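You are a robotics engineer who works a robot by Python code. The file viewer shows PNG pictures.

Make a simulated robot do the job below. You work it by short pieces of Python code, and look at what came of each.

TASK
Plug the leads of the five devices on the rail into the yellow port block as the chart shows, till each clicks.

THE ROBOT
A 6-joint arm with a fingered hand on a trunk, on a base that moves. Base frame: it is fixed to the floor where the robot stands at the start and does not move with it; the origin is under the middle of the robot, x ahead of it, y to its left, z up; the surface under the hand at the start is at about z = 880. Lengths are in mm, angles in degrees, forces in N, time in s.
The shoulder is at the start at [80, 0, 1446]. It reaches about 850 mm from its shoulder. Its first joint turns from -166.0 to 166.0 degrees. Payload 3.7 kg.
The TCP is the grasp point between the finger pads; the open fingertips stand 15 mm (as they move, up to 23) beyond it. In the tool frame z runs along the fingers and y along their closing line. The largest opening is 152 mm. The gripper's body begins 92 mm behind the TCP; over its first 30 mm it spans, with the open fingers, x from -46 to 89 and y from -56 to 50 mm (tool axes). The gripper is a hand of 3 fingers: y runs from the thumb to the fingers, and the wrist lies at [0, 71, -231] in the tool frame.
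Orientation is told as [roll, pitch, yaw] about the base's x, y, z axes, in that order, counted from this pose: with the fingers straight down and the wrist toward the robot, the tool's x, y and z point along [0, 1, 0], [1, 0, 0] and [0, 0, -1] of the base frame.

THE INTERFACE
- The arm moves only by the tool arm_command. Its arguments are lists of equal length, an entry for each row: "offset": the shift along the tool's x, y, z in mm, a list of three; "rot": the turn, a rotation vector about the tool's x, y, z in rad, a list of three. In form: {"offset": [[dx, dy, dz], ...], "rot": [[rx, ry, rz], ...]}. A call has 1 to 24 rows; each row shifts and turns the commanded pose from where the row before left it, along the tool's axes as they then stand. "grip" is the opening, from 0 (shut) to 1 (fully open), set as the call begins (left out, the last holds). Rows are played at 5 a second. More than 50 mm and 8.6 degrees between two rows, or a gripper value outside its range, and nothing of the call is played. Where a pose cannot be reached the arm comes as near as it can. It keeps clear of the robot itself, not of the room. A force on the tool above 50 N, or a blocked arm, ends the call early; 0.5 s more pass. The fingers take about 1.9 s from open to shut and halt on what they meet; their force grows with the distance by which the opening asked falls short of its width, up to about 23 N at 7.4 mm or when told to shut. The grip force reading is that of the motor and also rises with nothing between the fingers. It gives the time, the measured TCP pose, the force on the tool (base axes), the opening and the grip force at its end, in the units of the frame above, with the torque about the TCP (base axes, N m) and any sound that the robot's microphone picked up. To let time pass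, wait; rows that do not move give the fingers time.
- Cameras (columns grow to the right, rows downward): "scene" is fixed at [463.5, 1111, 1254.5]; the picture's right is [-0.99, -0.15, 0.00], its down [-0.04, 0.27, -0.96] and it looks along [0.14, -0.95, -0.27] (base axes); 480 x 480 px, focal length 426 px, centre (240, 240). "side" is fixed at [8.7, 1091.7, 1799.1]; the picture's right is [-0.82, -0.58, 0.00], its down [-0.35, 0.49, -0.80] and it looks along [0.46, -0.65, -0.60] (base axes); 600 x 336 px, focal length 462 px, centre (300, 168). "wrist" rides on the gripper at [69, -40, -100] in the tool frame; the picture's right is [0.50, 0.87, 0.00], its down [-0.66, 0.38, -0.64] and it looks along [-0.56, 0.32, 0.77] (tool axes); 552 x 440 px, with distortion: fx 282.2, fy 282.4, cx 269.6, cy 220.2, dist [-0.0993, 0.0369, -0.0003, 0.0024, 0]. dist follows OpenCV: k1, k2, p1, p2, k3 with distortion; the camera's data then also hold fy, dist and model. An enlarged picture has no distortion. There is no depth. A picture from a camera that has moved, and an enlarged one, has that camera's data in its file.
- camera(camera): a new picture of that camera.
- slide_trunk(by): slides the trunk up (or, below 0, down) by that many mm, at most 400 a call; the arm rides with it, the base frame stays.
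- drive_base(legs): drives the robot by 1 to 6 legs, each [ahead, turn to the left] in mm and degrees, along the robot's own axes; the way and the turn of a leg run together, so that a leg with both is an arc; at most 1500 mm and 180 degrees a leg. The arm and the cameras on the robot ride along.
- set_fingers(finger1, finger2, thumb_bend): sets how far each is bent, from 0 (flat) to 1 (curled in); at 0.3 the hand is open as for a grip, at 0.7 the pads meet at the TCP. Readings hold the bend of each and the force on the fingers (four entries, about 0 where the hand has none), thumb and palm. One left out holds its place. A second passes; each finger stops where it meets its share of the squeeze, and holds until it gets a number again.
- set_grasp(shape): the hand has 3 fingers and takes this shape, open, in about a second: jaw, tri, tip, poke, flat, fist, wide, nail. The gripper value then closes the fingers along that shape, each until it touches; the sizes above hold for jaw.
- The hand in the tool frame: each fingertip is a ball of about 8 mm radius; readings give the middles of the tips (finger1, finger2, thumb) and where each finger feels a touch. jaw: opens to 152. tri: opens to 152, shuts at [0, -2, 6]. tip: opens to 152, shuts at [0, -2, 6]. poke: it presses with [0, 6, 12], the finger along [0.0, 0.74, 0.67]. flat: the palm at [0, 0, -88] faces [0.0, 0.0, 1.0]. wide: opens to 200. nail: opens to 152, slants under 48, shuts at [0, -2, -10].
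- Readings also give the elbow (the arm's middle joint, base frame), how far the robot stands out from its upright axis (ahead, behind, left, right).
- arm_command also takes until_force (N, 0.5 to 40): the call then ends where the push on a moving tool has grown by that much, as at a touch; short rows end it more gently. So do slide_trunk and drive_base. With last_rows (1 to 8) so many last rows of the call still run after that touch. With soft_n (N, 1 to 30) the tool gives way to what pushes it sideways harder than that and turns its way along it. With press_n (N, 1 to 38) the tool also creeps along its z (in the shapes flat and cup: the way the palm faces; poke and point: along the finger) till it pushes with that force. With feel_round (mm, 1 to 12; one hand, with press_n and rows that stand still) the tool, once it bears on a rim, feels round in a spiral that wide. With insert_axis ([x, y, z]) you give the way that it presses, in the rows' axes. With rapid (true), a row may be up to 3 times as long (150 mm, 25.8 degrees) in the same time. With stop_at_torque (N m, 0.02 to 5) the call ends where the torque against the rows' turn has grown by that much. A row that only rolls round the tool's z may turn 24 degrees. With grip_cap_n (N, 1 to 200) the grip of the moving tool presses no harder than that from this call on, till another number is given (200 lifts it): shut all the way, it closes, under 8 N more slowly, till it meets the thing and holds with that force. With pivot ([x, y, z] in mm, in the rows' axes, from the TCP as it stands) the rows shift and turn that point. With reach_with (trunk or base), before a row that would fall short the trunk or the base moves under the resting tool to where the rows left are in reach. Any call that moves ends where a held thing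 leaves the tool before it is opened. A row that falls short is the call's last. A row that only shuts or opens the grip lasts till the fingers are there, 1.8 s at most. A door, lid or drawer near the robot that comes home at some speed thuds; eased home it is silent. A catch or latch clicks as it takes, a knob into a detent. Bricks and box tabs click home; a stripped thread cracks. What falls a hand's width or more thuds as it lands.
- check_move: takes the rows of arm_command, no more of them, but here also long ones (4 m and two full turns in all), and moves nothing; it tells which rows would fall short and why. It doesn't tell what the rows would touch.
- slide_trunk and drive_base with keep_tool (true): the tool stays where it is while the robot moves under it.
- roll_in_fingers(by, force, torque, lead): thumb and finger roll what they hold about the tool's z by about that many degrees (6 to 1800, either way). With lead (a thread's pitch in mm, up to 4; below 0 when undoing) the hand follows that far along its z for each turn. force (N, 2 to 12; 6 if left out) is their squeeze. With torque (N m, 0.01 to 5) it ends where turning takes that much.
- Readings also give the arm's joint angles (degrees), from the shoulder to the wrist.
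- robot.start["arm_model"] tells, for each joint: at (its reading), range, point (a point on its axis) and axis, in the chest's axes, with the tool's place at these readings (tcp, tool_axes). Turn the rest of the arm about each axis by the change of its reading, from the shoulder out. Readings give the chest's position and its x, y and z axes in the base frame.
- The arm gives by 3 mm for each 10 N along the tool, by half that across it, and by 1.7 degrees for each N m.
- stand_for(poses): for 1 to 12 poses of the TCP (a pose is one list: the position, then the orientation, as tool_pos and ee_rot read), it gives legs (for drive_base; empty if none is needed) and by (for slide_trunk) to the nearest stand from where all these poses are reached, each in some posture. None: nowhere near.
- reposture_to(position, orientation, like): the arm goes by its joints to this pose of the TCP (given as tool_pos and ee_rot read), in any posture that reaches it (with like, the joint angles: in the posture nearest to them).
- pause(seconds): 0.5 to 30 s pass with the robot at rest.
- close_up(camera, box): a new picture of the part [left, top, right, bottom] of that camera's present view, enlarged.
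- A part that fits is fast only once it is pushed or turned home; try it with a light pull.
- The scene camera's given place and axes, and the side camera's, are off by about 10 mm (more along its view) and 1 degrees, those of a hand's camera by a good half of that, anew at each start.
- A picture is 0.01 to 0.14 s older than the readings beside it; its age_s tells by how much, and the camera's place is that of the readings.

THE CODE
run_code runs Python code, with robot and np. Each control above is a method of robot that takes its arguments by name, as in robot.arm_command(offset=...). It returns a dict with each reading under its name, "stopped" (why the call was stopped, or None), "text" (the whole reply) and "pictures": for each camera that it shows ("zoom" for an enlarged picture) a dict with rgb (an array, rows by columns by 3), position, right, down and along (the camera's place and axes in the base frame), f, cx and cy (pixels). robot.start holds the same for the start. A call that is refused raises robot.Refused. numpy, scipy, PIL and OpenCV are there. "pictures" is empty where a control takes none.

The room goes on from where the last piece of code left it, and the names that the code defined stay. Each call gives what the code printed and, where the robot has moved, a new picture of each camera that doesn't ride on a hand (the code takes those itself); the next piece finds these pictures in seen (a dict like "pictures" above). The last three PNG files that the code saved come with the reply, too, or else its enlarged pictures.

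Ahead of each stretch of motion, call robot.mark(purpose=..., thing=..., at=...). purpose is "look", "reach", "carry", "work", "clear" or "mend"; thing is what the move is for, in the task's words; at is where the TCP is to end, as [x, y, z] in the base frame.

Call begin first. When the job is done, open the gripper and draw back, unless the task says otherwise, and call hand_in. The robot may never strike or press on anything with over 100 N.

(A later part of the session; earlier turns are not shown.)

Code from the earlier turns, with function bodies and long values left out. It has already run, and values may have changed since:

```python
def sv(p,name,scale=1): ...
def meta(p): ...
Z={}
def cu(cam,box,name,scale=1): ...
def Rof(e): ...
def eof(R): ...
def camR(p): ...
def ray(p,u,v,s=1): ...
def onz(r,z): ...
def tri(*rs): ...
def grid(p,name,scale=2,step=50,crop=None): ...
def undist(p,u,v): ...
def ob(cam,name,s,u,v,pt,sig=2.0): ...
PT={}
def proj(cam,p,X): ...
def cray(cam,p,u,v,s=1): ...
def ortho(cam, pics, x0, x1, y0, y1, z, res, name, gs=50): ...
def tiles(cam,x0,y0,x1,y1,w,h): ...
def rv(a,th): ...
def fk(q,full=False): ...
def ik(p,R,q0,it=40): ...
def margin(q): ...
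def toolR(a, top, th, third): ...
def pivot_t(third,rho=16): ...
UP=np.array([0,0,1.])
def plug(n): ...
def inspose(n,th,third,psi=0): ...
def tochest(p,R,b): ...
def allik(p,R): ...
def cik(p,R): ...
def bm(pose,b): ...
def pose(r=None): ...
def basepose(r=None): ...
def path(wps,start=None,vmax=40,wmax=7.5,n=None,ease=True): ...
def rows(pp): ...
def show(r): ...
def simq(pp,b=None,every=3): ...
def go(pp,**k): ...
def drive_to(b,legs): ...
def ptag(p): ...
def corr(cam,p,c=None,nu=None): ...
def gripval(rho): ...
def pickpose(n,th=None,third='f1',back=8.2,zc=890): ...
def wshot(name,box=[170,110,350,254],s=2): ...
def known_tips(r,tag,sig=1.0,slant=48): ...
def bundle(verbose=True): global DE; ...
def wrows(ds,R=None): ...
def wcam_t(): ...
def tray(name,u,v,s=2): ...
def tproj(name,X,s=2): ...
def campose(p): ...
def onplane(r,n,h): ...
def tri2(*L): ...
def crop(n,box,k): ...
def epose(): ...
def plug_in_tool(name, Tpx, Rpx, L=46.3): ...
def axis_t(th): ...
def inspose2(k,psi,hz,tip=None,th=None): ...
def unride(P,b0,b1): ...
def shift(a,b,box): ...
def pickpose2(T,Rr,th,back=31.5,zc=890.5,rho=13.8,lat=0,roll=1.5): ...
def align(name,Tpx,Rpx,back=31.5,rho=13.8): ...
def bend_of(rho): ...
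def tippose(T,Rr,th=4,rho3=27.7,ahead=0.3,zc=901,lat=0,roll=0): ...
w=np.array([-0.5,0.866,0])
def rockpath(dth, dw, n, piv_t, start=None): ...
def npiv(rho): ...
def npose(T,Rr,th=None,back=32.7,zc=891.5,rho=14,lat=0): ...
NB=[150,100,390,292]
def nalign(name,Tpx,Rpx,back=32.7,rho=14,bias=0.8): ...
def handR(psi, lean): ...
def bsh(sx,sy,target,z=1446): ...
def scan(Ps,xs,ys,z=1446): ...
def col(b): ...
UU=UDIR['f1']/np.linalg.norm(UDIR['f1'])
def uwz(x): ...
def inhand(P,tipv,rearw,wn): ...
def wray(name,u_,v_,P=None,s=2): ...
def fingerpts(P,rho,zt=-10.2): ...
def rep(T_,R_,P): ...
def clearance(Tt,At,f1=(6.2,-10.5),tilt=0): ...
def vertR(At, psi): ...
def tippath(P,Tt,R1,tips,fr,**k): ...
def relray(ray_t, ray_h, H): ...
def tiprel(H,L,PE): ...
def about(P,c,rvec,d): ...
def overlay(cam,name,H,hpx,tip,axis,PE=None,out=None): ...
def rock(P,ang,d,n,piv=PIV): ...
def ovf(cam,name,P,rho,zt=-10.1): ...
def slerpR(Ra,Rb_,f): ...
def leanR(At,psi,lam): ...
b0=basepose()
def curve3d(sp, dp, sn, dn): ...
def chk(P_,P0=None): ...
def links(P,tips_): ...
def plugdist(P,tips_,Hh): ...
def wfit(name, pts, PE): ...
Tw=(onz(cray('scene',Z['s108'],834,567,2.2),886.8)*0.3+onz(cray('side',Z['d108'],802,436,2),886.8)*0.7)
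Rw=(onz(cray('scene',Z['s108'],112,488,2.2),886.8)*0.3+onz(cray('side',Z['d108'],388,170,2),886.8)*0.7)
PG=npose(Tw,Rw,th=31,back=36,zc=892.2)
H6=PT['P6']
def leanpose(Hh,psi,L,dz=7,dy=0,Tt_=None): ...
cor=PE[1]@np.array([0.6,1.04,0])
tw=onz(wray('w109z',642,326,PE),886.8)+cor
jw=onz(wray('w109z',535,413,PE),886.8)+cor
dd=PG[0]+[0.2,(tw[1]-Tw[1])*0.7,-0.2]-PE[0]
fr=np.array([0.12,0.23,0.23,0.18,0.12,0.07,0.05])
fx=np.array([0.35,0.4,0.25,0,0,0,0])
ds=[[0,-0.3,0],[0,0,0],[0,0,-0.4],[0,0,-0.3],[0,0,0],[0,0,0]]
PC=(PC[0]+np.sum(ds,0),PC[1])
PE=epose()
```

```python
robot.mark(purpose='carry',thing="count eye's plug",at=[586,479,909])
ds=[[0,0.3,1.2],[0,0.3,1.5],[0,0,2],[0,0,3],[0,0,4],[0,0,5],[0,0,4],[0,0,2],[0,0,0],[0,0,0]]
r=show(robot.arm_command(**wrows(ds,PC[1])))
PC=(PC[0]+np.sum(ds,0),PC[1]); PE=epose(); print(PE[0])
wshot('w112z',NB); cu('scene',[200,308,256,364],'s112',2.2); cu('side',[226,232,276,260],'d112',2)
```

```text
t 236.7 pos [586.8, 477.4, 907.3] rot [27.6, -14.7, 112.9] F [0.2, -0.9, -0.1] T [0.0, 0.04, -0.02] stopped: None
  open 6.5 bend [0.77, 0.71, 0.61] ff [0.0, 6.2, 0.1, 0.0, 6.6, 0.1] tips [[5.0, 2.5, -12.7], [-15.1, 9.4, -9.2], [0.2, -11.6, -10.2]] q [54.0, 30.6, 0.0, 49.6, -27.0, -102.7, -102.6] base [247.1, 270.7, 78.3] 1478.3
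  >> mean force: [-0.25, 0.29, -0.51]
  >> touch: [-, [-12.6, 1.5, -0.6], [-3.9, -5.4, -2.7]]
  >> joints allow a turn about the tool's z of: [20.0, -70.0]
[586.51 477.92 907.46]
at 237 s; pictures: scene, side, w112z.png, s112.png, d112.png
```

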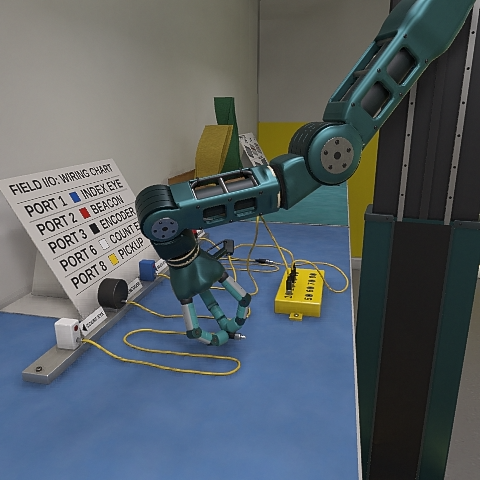

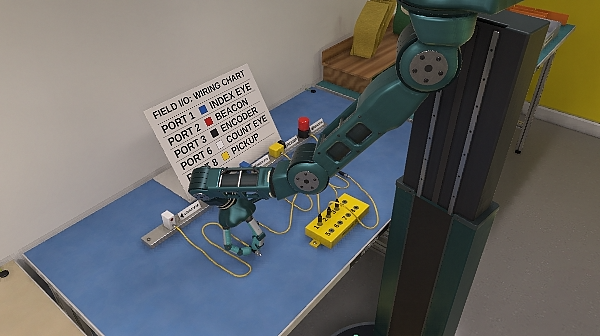

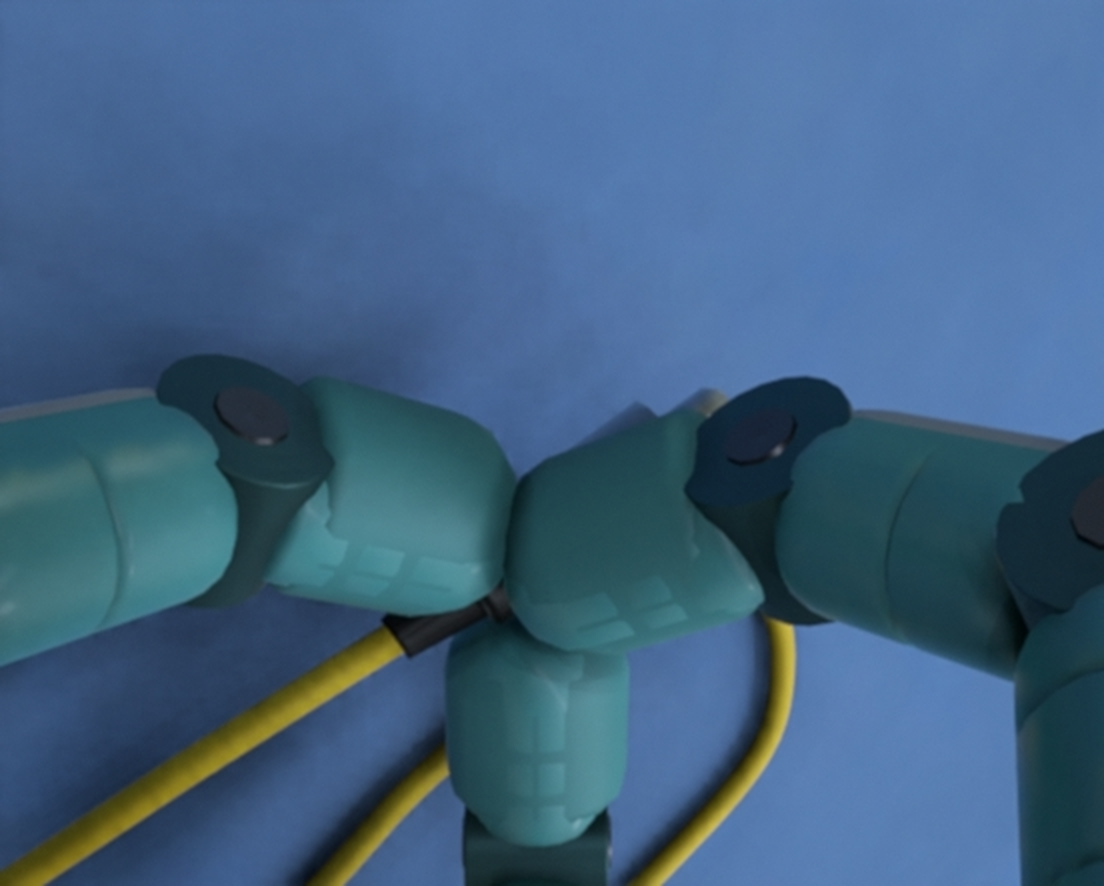

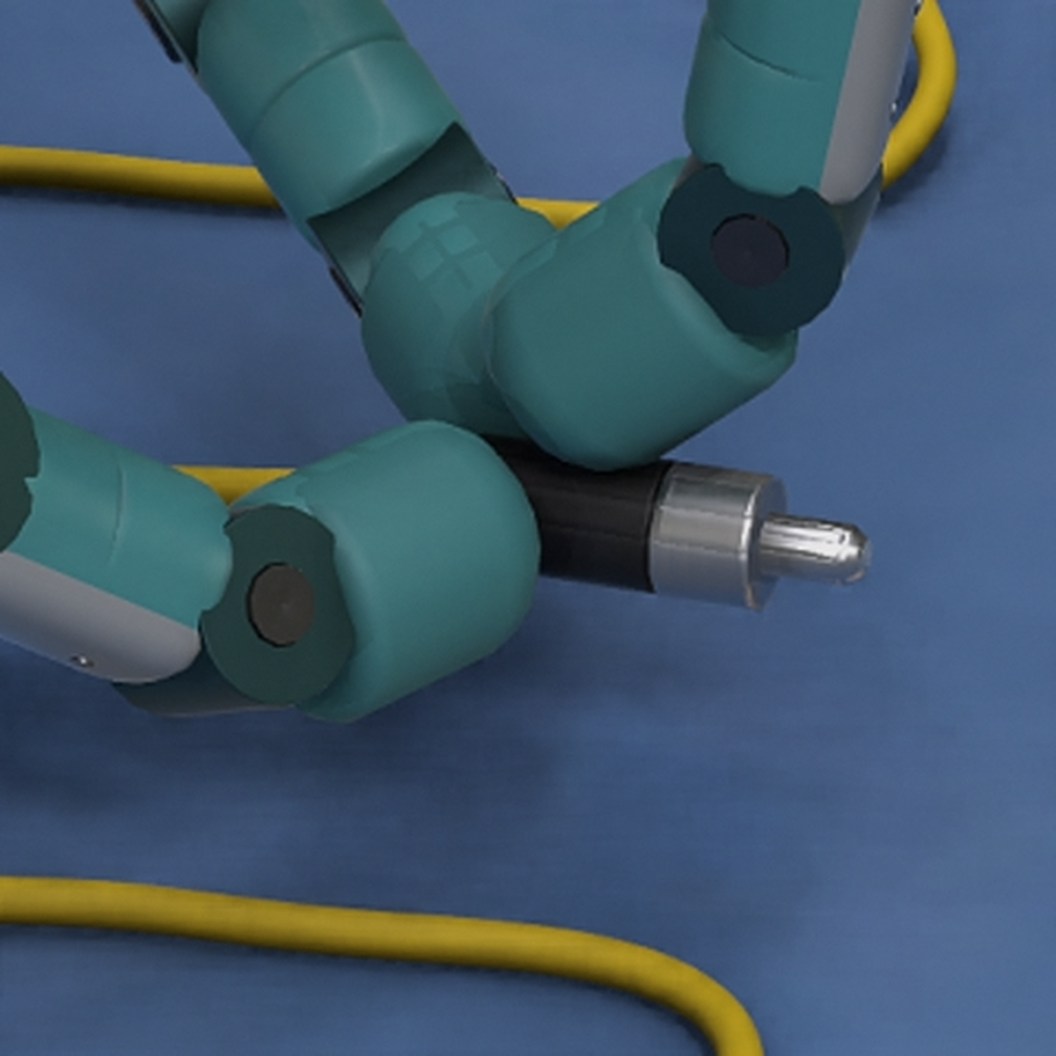

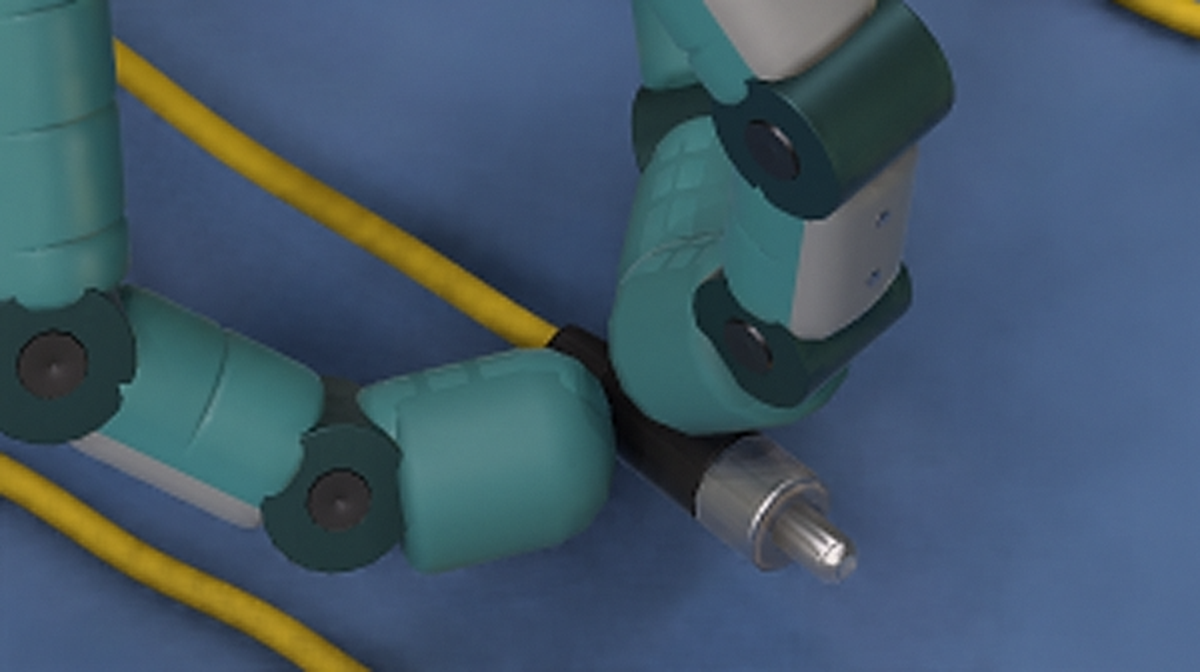

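```python
T_,res=tri2(('scene','s112',871,553,2.2),('side','d112',845,564,2)); R_,res2=tri(cray('side',Z['d112'],560,340,2),wray('w112z',397,637,PE)); print(T_,res,R_,res2)
Tt,At=rep(T_,R_,PE)
for tl in (0,5,10,15): print(tl,clearance(Tt,At,f1=(5.6,-12.7),tilt=tl))
H=PT['P6']
for psi in (-15,-10,-5):
  for lam in (8,14,20):
    R1=leanR(At,psi,lam); out=[]
    for dy in (0,20,40):
        p1=H+[0,dy,7]-R1@Tt; m,q=bm((p1,R1),b0); t=chk((p1,R1)); out.append((round(m),int(q[0]),int(q[4]),'ok' if t.startswith('every') else ('body' if 'body' in t else 'lim')))
    print(psi,lam,np.degrees(np.arccos(-R1[2,2])).round(),out)
```

```text
[560.11 484.4  907.23] [np.float64(0.02013009375682755), np.float64(0.02013009375693878)] [607.05 476.2  905.97] [np.float64(0.10597331777480518), np.float64(0.10597331777455177)]
tip [22.8  4.9 13.9] rear [-18.4  -0.5  -9.3] len 47.7 theta 29 side 6 tip past ball line 37.1 ball above axis 5.0
0 [np.float64(1.8), np.float64(7.5), np.float64(-6.1), np.float64(20.5)]
5 [np.float64(4.3), np.float64(9.1), np.float64(-0.6), np.float64(21.1)]
10 [np.float64(6.7), np.float64(10.6), np.float64(4.9), np.float64(21.6)]
15 [np.float64(9.0), np.float64(12.0), np.float64(10.2), np.float64(21.9)]
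-15 8 53.0 [(1, 20, -113, 'body'), (-5, 14, -119, 'body'), (-9, 10, -123, 'body')]
-15 14 47.0 [(10, 30, -104, 'body'), (3, 22, -112, 'body'), (-3, 17, -117, 'body')]
-15 20 41.0 [(19, 40, -96, 'body'), (10, 32, -104, 'body'), (4, 25, -111, 'body')]
-10 8 53.0 [(4, 17, -111, 'body'), (-3, 10, -117, 'body'), (-7, 6, -122, 'body')]
-10 14 47.0 [(15, 30, -99, 'body'), (6, 20, -108, 'body'), (0, 14, -114, 'body')]
-10 20 41.0 [(25, 42, -89, 'body'), (15, 31, -99, 'body'), (8, 24, -107, 'body')]
-5 8 53.0 [(6, 14, -109, 'body'), (-1, 6, -116, 'body'), (-6, 2, -120, 'body')]
-5 14 47.0 [(21, 31, -93, 'body'), (10, 19, -105, 'body'), (3, 12, -111, 'body')]
-5 20 41.0 [(28, 45, -81, 'body'), (21, 32, -93, 'body'), (12, 23, -102, 'body')]
at 237 s; pictures: scene, side
```

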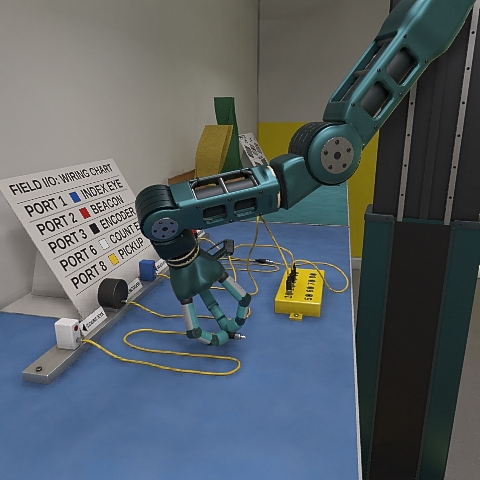

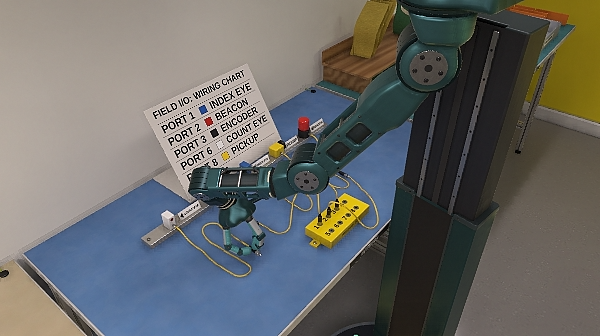

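```python
r=show(robot.set_fingers(finger1=0.68))
PE=epose(); print(PE[0])
wshot('w113z',NB); cu('scene',[200,308,256,364],'s113',2.2); cu('side',[226,234,276,262],'d113',2)
```

```text
t 237.6 pos [586.9, 477.4, 907.3] rot [27.6, -14.7, 112.9] F [0.5, 0.2, 0.5] T [-0.02, 0.01, -0.02] stopped: None
  open 0.0 bend [0.77, 0.71, 0.61] ff [3.8, 5.1, 0.0, 0.1, 5.7, 0.1] tips [[3.2, 2.4, -10.1], [-13.8, 7.4, -7.9], [0.0, -11.9, -9.1]] q [54.0, 30.6, 0.0, 49.6, -27.0, -102.7, -102.5] base [247.1, 270.7, 78.3] 1478.3
  >> mean force: [0.24, -0.06, -0.2]
  >> touch: [[-1.2, -2.5, -4.8], [-11.6, 1.3, -0.7], [-3.0, -7.0, -3.4]]
[586.6  477.93 907.42]
at 238 s; pictures: scene, side, w113z.png, s113.png, d113.png
```

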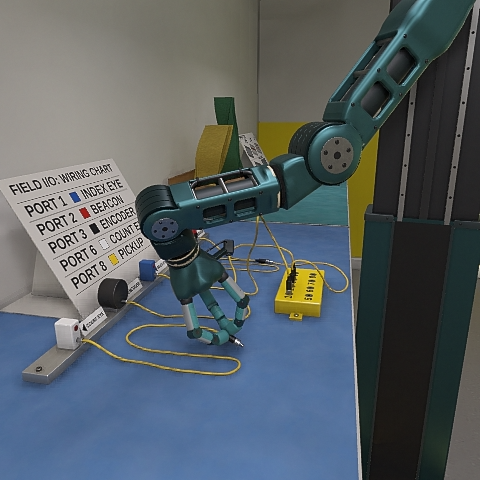

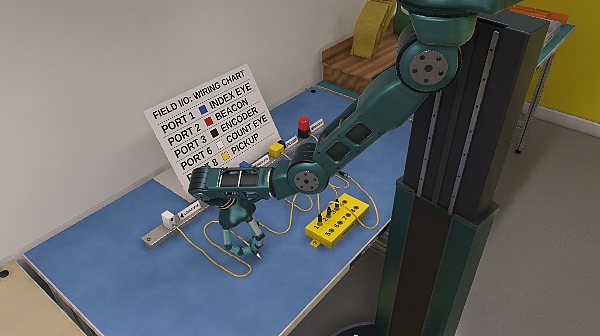

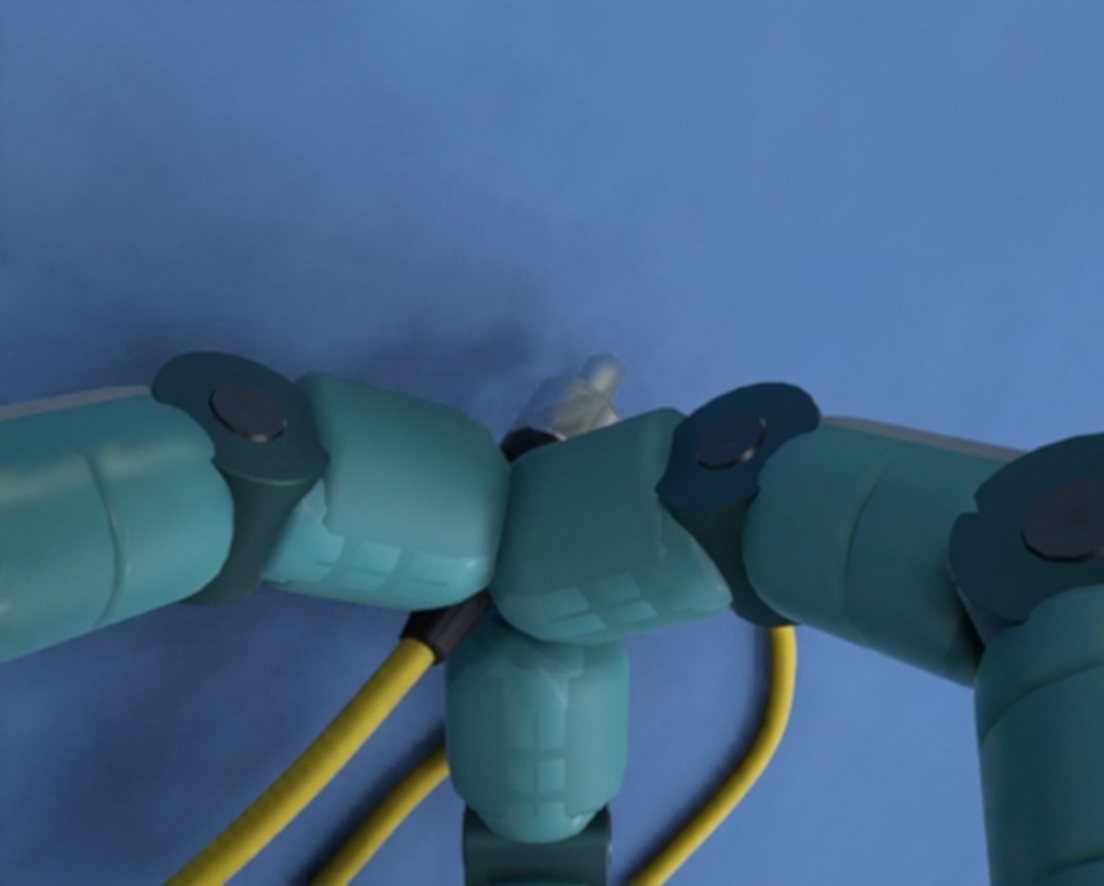

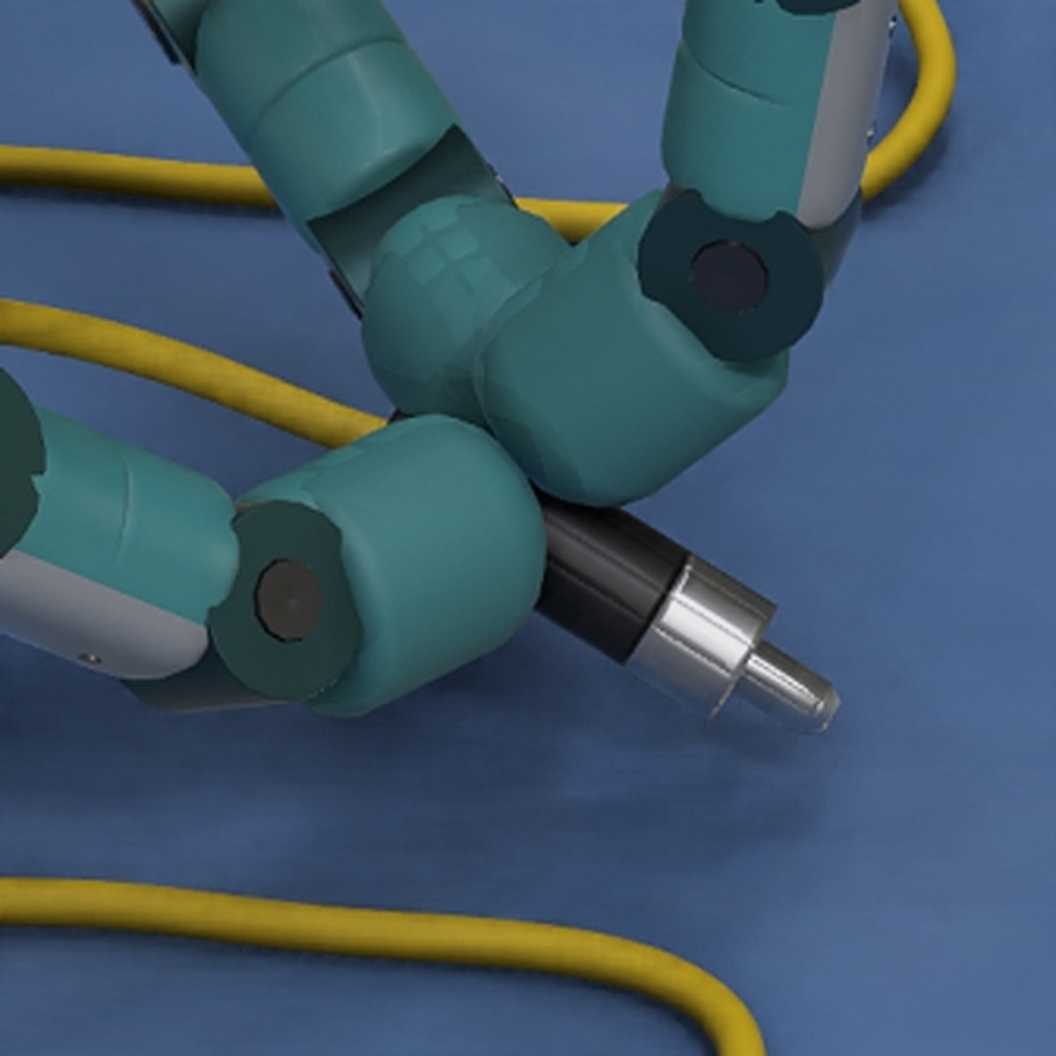

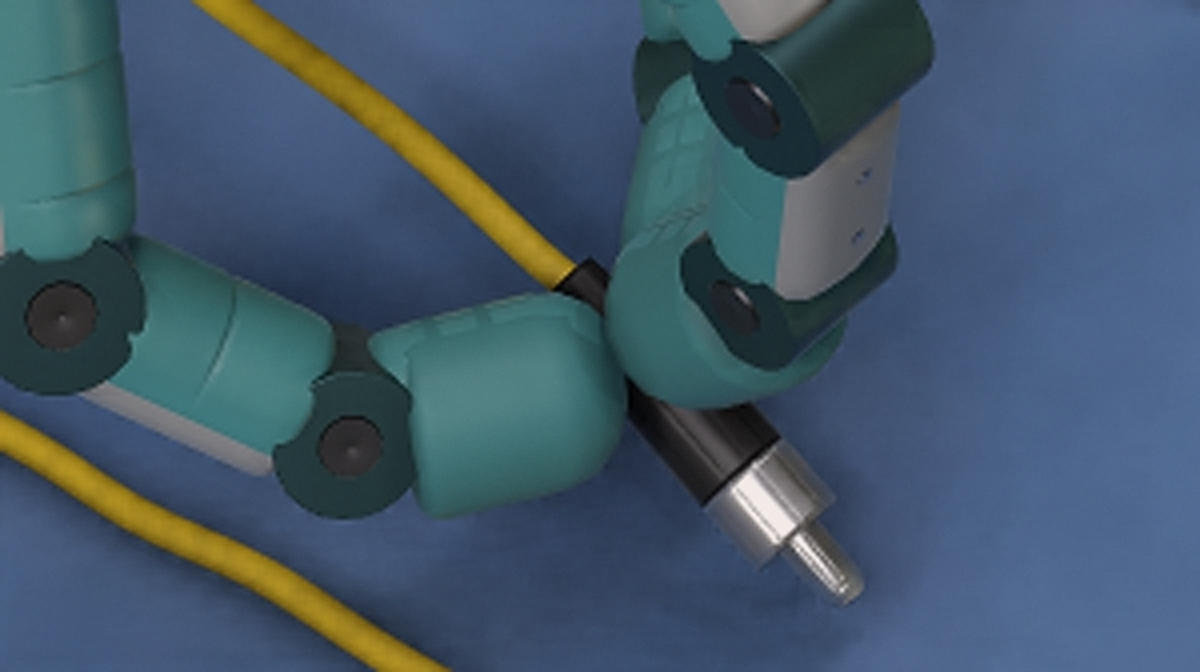

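```python
T_,res=tri(cray('scene',Z['s113'],829,716,2.2),cray('side',Z['d113'],853,593,2),wray('w113z',607,364,PE)); R_,res2=tri(cray('side',Z['d113'],575,274,2),wray('w113z',420,649,PE)); print(T_,res,R_,res2)
Tt,At=rep(T_,R_,PE)
r=show(robot.pause(seconds=1.0))
wshot('w114z',NB); cu('scene',[200,308,256,364],'s114',2.2)
```

```text
[564.94 479.76 888.05] [np.float64(0.42430057339636945), np.float64(0.789507233117446), np.float64(1.180488757484312)] [605.49 476.21 910.12] [np.float64(0.8544008551824035), np.float64(0.8544008551824327)]
tip [ 8.7  0.6 27.8] rear [-14.9  -0.6 -12. ] len 46.3 theta 59 side 2 tip past ball line 39.1 ball above axis 5.1
t 239.4 pos [586.9, 477.4, 907.3] rot [27.6, -14.7, 112.9] F [0.2, -0.4, -0.4] T [0.0, 0.0, 0.02] stopped: None
  open 0.0 bend [0.75, 0.74, 0.61] ff [0.0, 0.0, 0.0, 0.1, 0.0, 0.0] tips [[3.6, 2.0, -4.5], [-10.0, 5.6, -11.0], [0.3, -11.4, -10.3]] q [54.0, 30.6, 0.0, 49.6, -27.0, -102.7, -102.5] base [247.1, 270.7, 78.3] 1478.3
  >> mean force: [-0.24, 0.06, 0.25]
at 239 s; pictures: scene, side, w114z.png, s114.png
```

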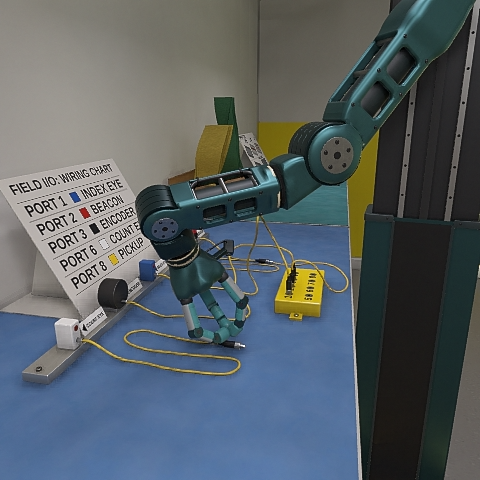

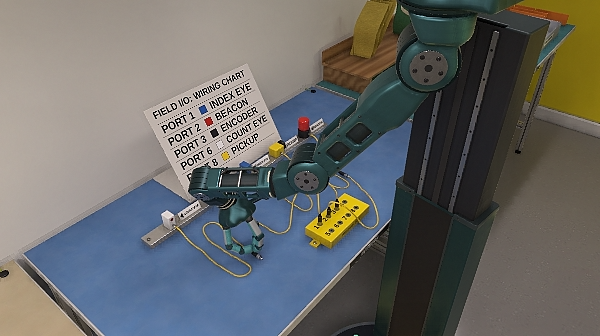

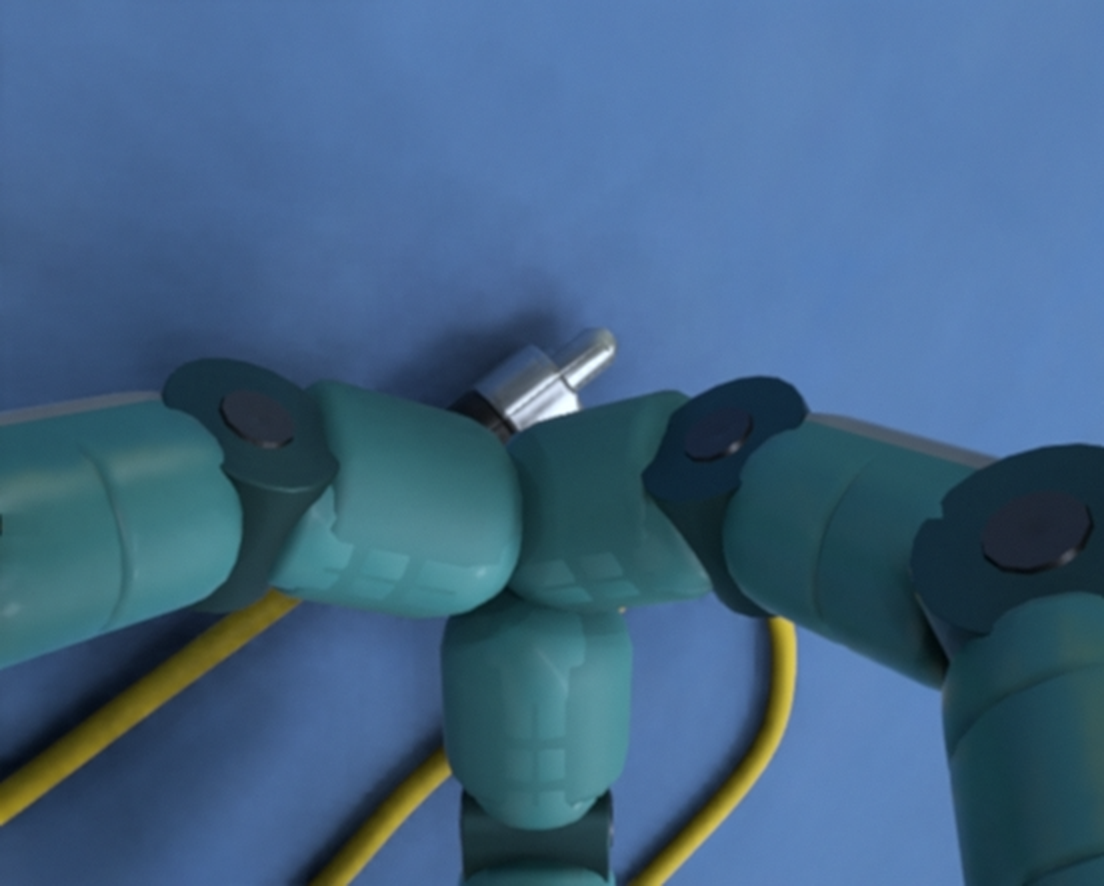

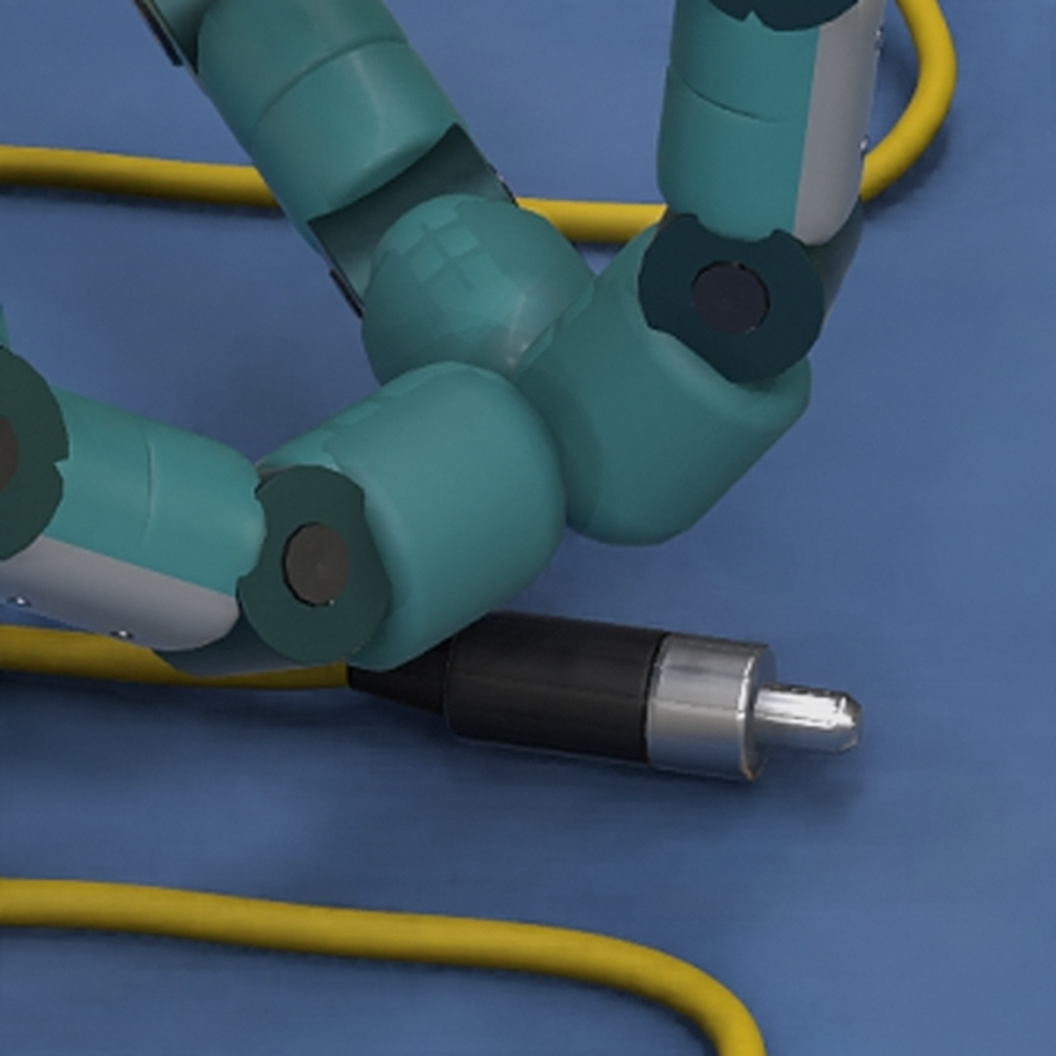

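```python
def hp(Hh,psi,L,side=5,dz=7,dy=0):
    th=np.radians(90-L-8); a_=np.cos(np.radians(side))*(np.cos(th)*UU+np.sin(th)*UP)+np.sin(np.radians(side))*w
    R_=leanR(a_,psi,8); t=-7.4*UU-3.4*UP+34*a_
    return (Hh+[0,dy,dz]-R_@t,R_)
def test(P_,b1):
    m,q=bm(P_,b1)
    if q is None: return (-99,)
    t=chk(unride(P_,b0,b1)); return (round(m),int(q[0]),int(q[1]),'ok' if t.startswith('every') else ('BODY' if 'body' in t else 'LIM'))
for s,tn in ((220,0),(220,12),(280,0),(280,12),(340,0),(340,12)):
    b1=drive_to(b0,[(-s,tn)]); print(s,tn,np.round(b1[:3]))
    for psi in (0,10,20,30):
        print('   ',psi,[test(hp(H6,psi,52,dy=dy),b1) for dy in (0,40)],test((H6+[0,0,20],handR(psi-10,0)),b1))
print([l for l in r['text'].split('\n') if l.startswith('stands')])
```

```text
220 0 [200.  54.  78.]
    0 [(-3, 0, -8, 'LIM'), (-4, -1, -1, 'LIM')] (0, 35, 0, 'ok')
    10 [(5, 0, -14, 'ok'), (3, -2, -7, 'ok')] (6, 34, -2, 'ok')
    20 [(15, -1, -19, 'ok'), (12, -3, -13, 'ok')] (12, 34, -4, 'ok')
    30 [(27, 1, -25, 'BODY'), (24, -1, -19, 'ok')] (19, 34, -6, 'ok')
220 12 [223.  50.  90.]
    0 [(-4, 11, -8, 'LIM'), (-6, 9, -1, 'LIM')] (0, 46, -1, 'ok')
    10 [(3, 9, -14, 'ok'), (2, 7, -7, 'ok')] (6, 45, -3, 'ok')
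    20 [(13, 8, -19, 'ok'), (11, 6, -13, 'ok')] (12, 45, -5, 'ok')
    30 [(24, 10, -25, 'BODY'), (22, 7, -19, 'ok')] (18, 45, -7, 'ok')
280 0 [188.  -5.  78.]
    0 [(-3, 0, 2, 'LIM'), (-3, 0, 9, 'LIM')] (-2, 29, 7, 'LIM')
    10 [(5, 0, -4, 'ok'), (4, -2, 2, 'ok')] (4, 28, 6, 'ok')
    20 [(15, 0, -10, 'ok'), (13, -2, -3, 'ok')] (9, 28, 4, 'ok')
    30 [(26, 0, -16, 'ok'), (24, -1, -9, 'ok')] (15, 28, 1, 'ok')
280 12 [217.  -9.  90.]
    0 [(-5, 10, 1, 'LIM'), (-5, 9, 9, 'LIM')] (-3, 39, 6, 'LIM')
    10 [(3, 8, -4, 'ok'), (2, 7, 2, 'ok')] (2, 38, 4, 'ok')
    20 [(11, 7, -10, 'ok'), (10, 6, -3, 'ok')] (8, 38, 3, 'ok')
    30 [(22, 8, -16, 'ok'), (21, 7, -9, 'ok')] (14, 37, 0, 'ok')
340 0 [176. -64.  78.]
    0 [(-2, 0, 13, 'LIM'), (-1, 0, 22, 'ok')] (-1, 25, 17, 'LIM')
    10 [(6, 0, 6, 'ok'), (5, -1, 14, 'ok')] (4, 24, 15, 'ok')
    20 [(15, 0, 0, 'ok'), (14, -2, 6, 'ok')] (9, 23, 13, 'ok')
    30 [(26, 0, -6, 'ok'), (24, -1, 0, 'ok')] (14, 23, 11, 'ok')
340 12 [211. -69.  90.]
    0 [(-4, 9, 13, 'LIM'), (-3, 8, 22, 'LIM')] (-3, 34, 15, 'LIM')
    10 [(3, 8, 6, 'ok'), (3, 7, 14, 'ok')] (1, 33, 13, 'ok')
    20 [(11, 7, 0, 'ok'), (11, 6, 6, 'ok')] (7, 33, 11, 'ok')
    30 [(21, 8, -6, 'ok'), (20, 7, 0, 'ok')] (12, 32, 9, 'ok')
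['stands out: [410.0, 268.0, 304.0, 421.0]']
at 239 s; pictures: scene, side
```

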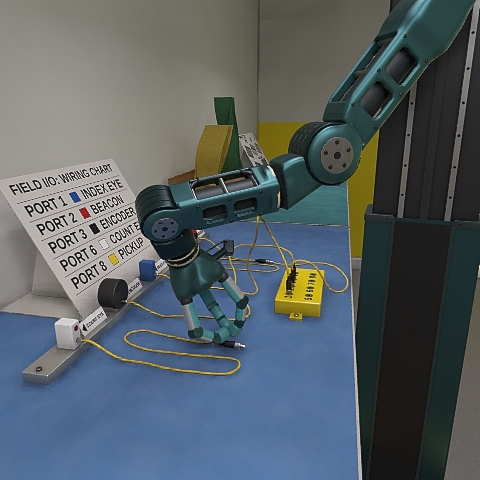

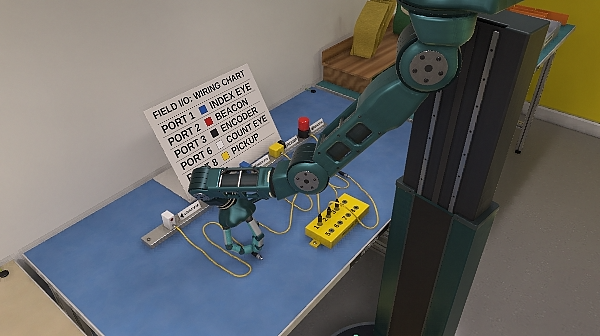

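```python
cu('side',[226,238,276,266],'d114',2)
for px in [(50,893),(250,910),(450,932),(600,948)]: print(onz(cray('scene',Z['s114'],*px,2.2),883).round(1))
print(onz(cray('scene',Z['s114'],861,723,2.2),886.8),onz(cray('scene',Z['s114'],350,660,2.2),886.8))
cor=PE[1]@np.array([0.6,1.04,0]); print(onz(wray('w114z',608,337,PE),886.8)+cor)
```

```text
[627.8 509.9 883. ]
[610.2 510.  883. ]
[592.5 510.8 883. ]
[579.5 511.3 883. ]
[561.93 478.09 886.8 ] [608.85 474.19 886.8 ]
[562.69 478.99 887.33]
at 239 s; pictures: d114.png
```

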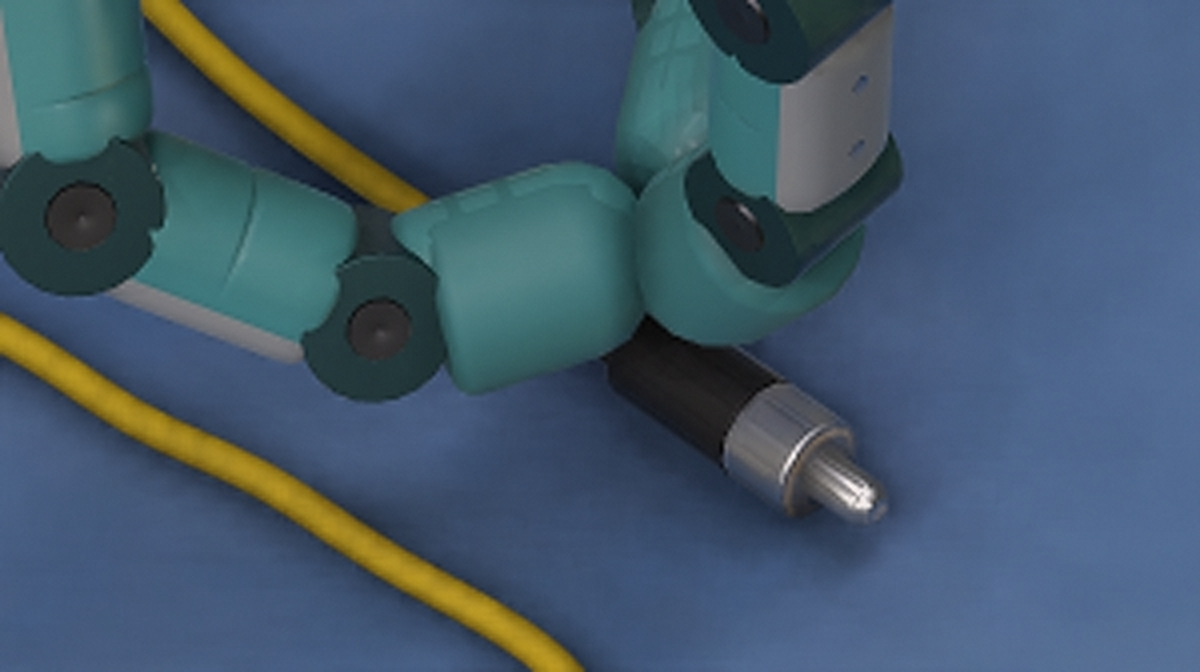

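```python
Tw=(onz(cray('scene',Z['s114'],861,723,2.2),886.8)*0.4+onz(cray('side',Z['d114'],875,506,2),886.8)*0.6); Rw=np.array([608.85,Tw[1]-3.3,886.8]); print(Tw)
PG=npose(Tw,Rw,th=31,back=35,zc=892.2); print(PG[0],eof(PG[1]),PE[0],PC[0])
dd=PG[0]+[0,0.3,-0.1]-PE[0]; print(dd)
robot.mark(purpose='mend',thing="count eye's plug",at=PG[0].round().tolist())
fr=np.array([0,0.04,0.12,0.21,0.21,0.18,0.12,0.07,0.05]); fx=np.array([0.2,0.3,0.3,0.2,0,0,0,0,0])
ds=[[dd[0]*a_,dd[1]*a_,dd[2]*b_] for a_,b_ in zip(fx,fr)]+[[0,0,0]]*2
r=show(robot.arm_command(**wrows(ds,PC[1]),grip=gripval(17.4),until_force=6))
PC=(PC[0]+np.sum(ds,0),PC[1]); PE=epose(); print(PE[0],PC[0])
wshot('w115z',NB); cu('scene',[186,318,250,382],'s115',2.2)
```

```text
[562.08 478.18 886.8 ]
[585.77 476.51 887.06] [ 27.49 -14.92 112.29] [586.6  477.93 907.42] [583.93 478.09 909.87]
[ -0.83  -1.12 -20.46]
t 242.4 pos [585.7, 477.7, 887.4] rot [27.4, -14.7, 113.0] F [0.1, 0.9, 2.9] T [0.1, -0.08, 0.03] stopped: None
  open 18.4 bend [0.71, 0.71, 0.57] ff [0.0, 0.0, 0.0, 0.0, 0.0, 0.1] tips [[14.6, 9.0, -9.6], [-14.7, 9.1, -10.2], [0.2, -17.9, -9.7]] q [54.1, 32.4, 0.0, 41.9, -26.4, -97.2, -99.9] base [247.1, 270.7, 78.3] 1478.3
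  >> mean force: [-0.73, 0.52, 2.05]
  >> joints allow a turn about the tool's z of: [10.0, -70.0]
[585.   477.43 888.22] [583.1  476.96 889.41]
at 242 s; pictures: scene, side, w115z.png, s115.png
```

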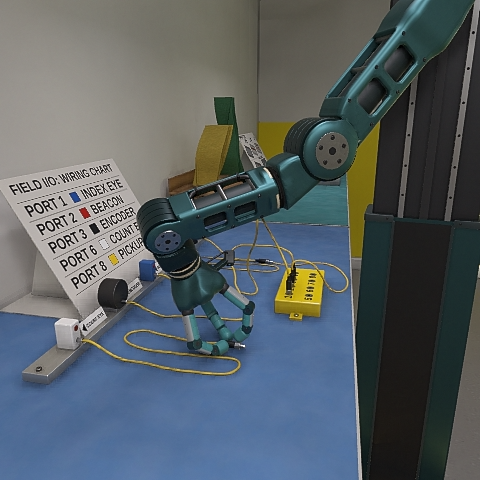

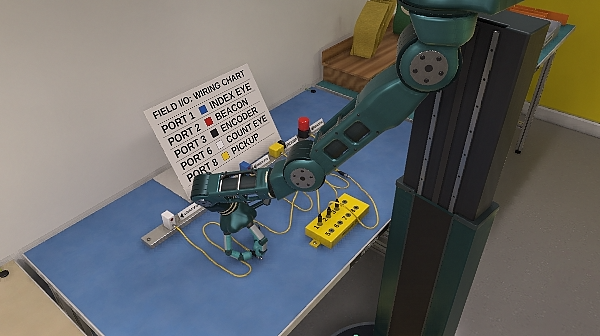

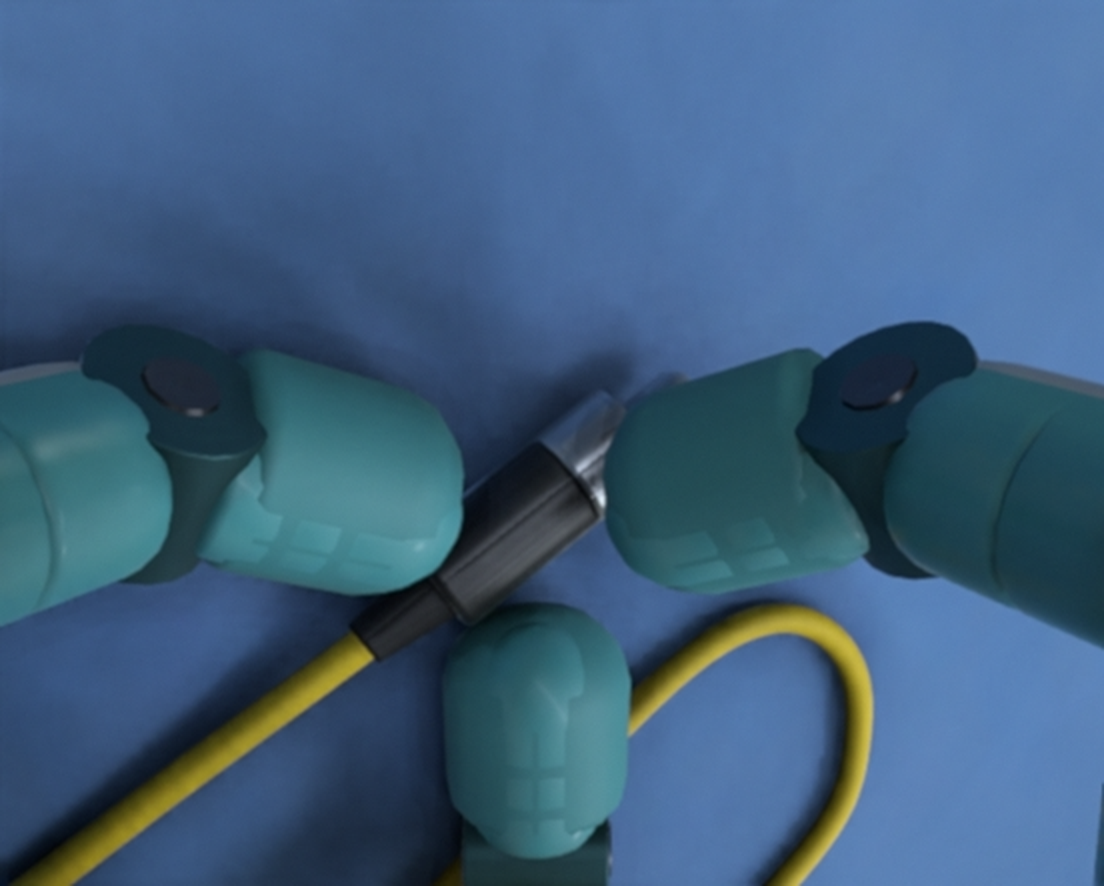

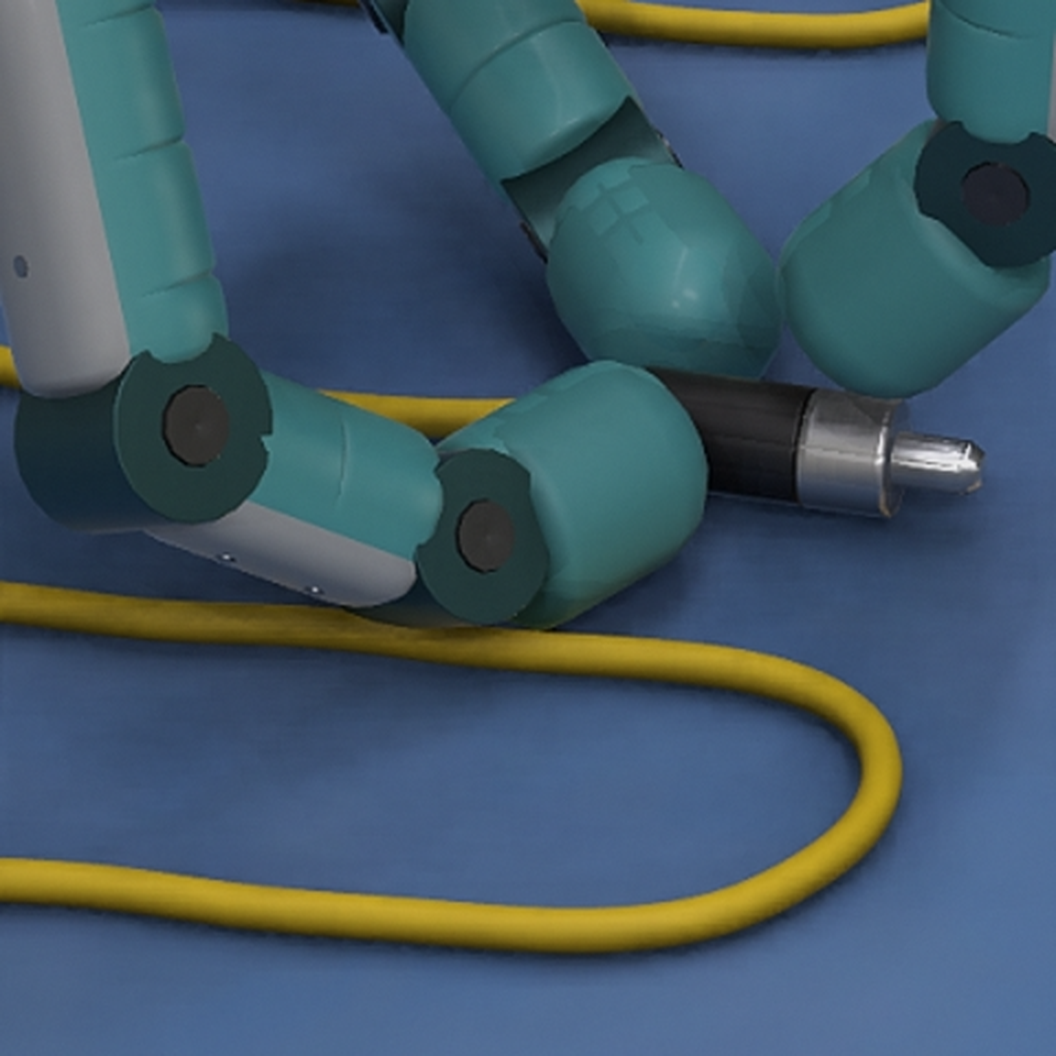

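```python
ds=[[0.3,-0.9,-0.2],[0.3,-0.7,-0.6],[0,0,-0.5],[0,0,0]]
r=show(robot.arm_command(**wrows(ds,PC[1])))
PC=(PC[0]+np.sum(ds,0),PC[1]); wshot('w116z',NB)
if r['wrist_force'][2]<6:
    ds=[[0,0,-0.3],[0,0,-0.3],[0,0,0],[0,0,0],[0,0,0]]
    r=show(robot.arm_command(**wrows(ds,PC[1]),grip=0,grip_cap_n=10))
    PC=(PC[0]+np.sum(ds,0),PC[1]); PE=epose(); print(PE[0])
    wshot('w117z',NB); cu('scene',[186,318,250,382],'s117',2.2)
```

```text
t 243.4 pos [585.8, 477.2, 886.9] rot [27.4, -14.8, 113.2] F [-1.7, 2.0, 3.6] T [0.14, -0.09, 0.12] stopped: None
  open 18.6 bend [0.71, 0.71, 0.57] ff [0.0, 0.1, 0.0, 0.0, 0.0, 0.1] tips [[14.6, 9.0, -9.6], [-14.7, 9.1, -10.2], [0.2, -17.9, -9.7]] q [54.2, 32.3, 0.0, 41.9, -26.4, -96.9, -100.0] base [247.1, 270.7, 78.3] 1478.5
  >> joints allow a turn about the tool's z of: [10.0, -70.0]
t 245.2 pos [586.4, 476.0, 886.7] rot [27.2, -14.8, 113.0] F [1.2, 0.6, 3.1] T [0.14, -0.1, -0.02] stopped: None
  open 6.6 bend [0.78, 0.72, 0.6] ff [3.8, 9.7, 0.1, 0.1, 10.3, 0.0] tips [[2.5, 1.7, -14.7], [-12.8, 8.1, -7.6], [-0.4, -12.5, -9.0]] q [54.3, 32.4, 0.0, 41.5, -26.5, -96.7, -99.8] base [247.1, 270.7, 78.3] 1477.9
  >> mean force: [0.08, 0.86, 2.88]
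  >> touch: [[-2.0, -1.8, -8.5], [-11.2, 0.6, -1.7], [-3.7, -7.2, -2.8]]
  >> joints allow a turn about the tool's z of: [10.0, -70.0]
[586.02 475.84 887.15]
at 245 s; pictures: scene, side, w116z.png, w117z.png, s117.png
```

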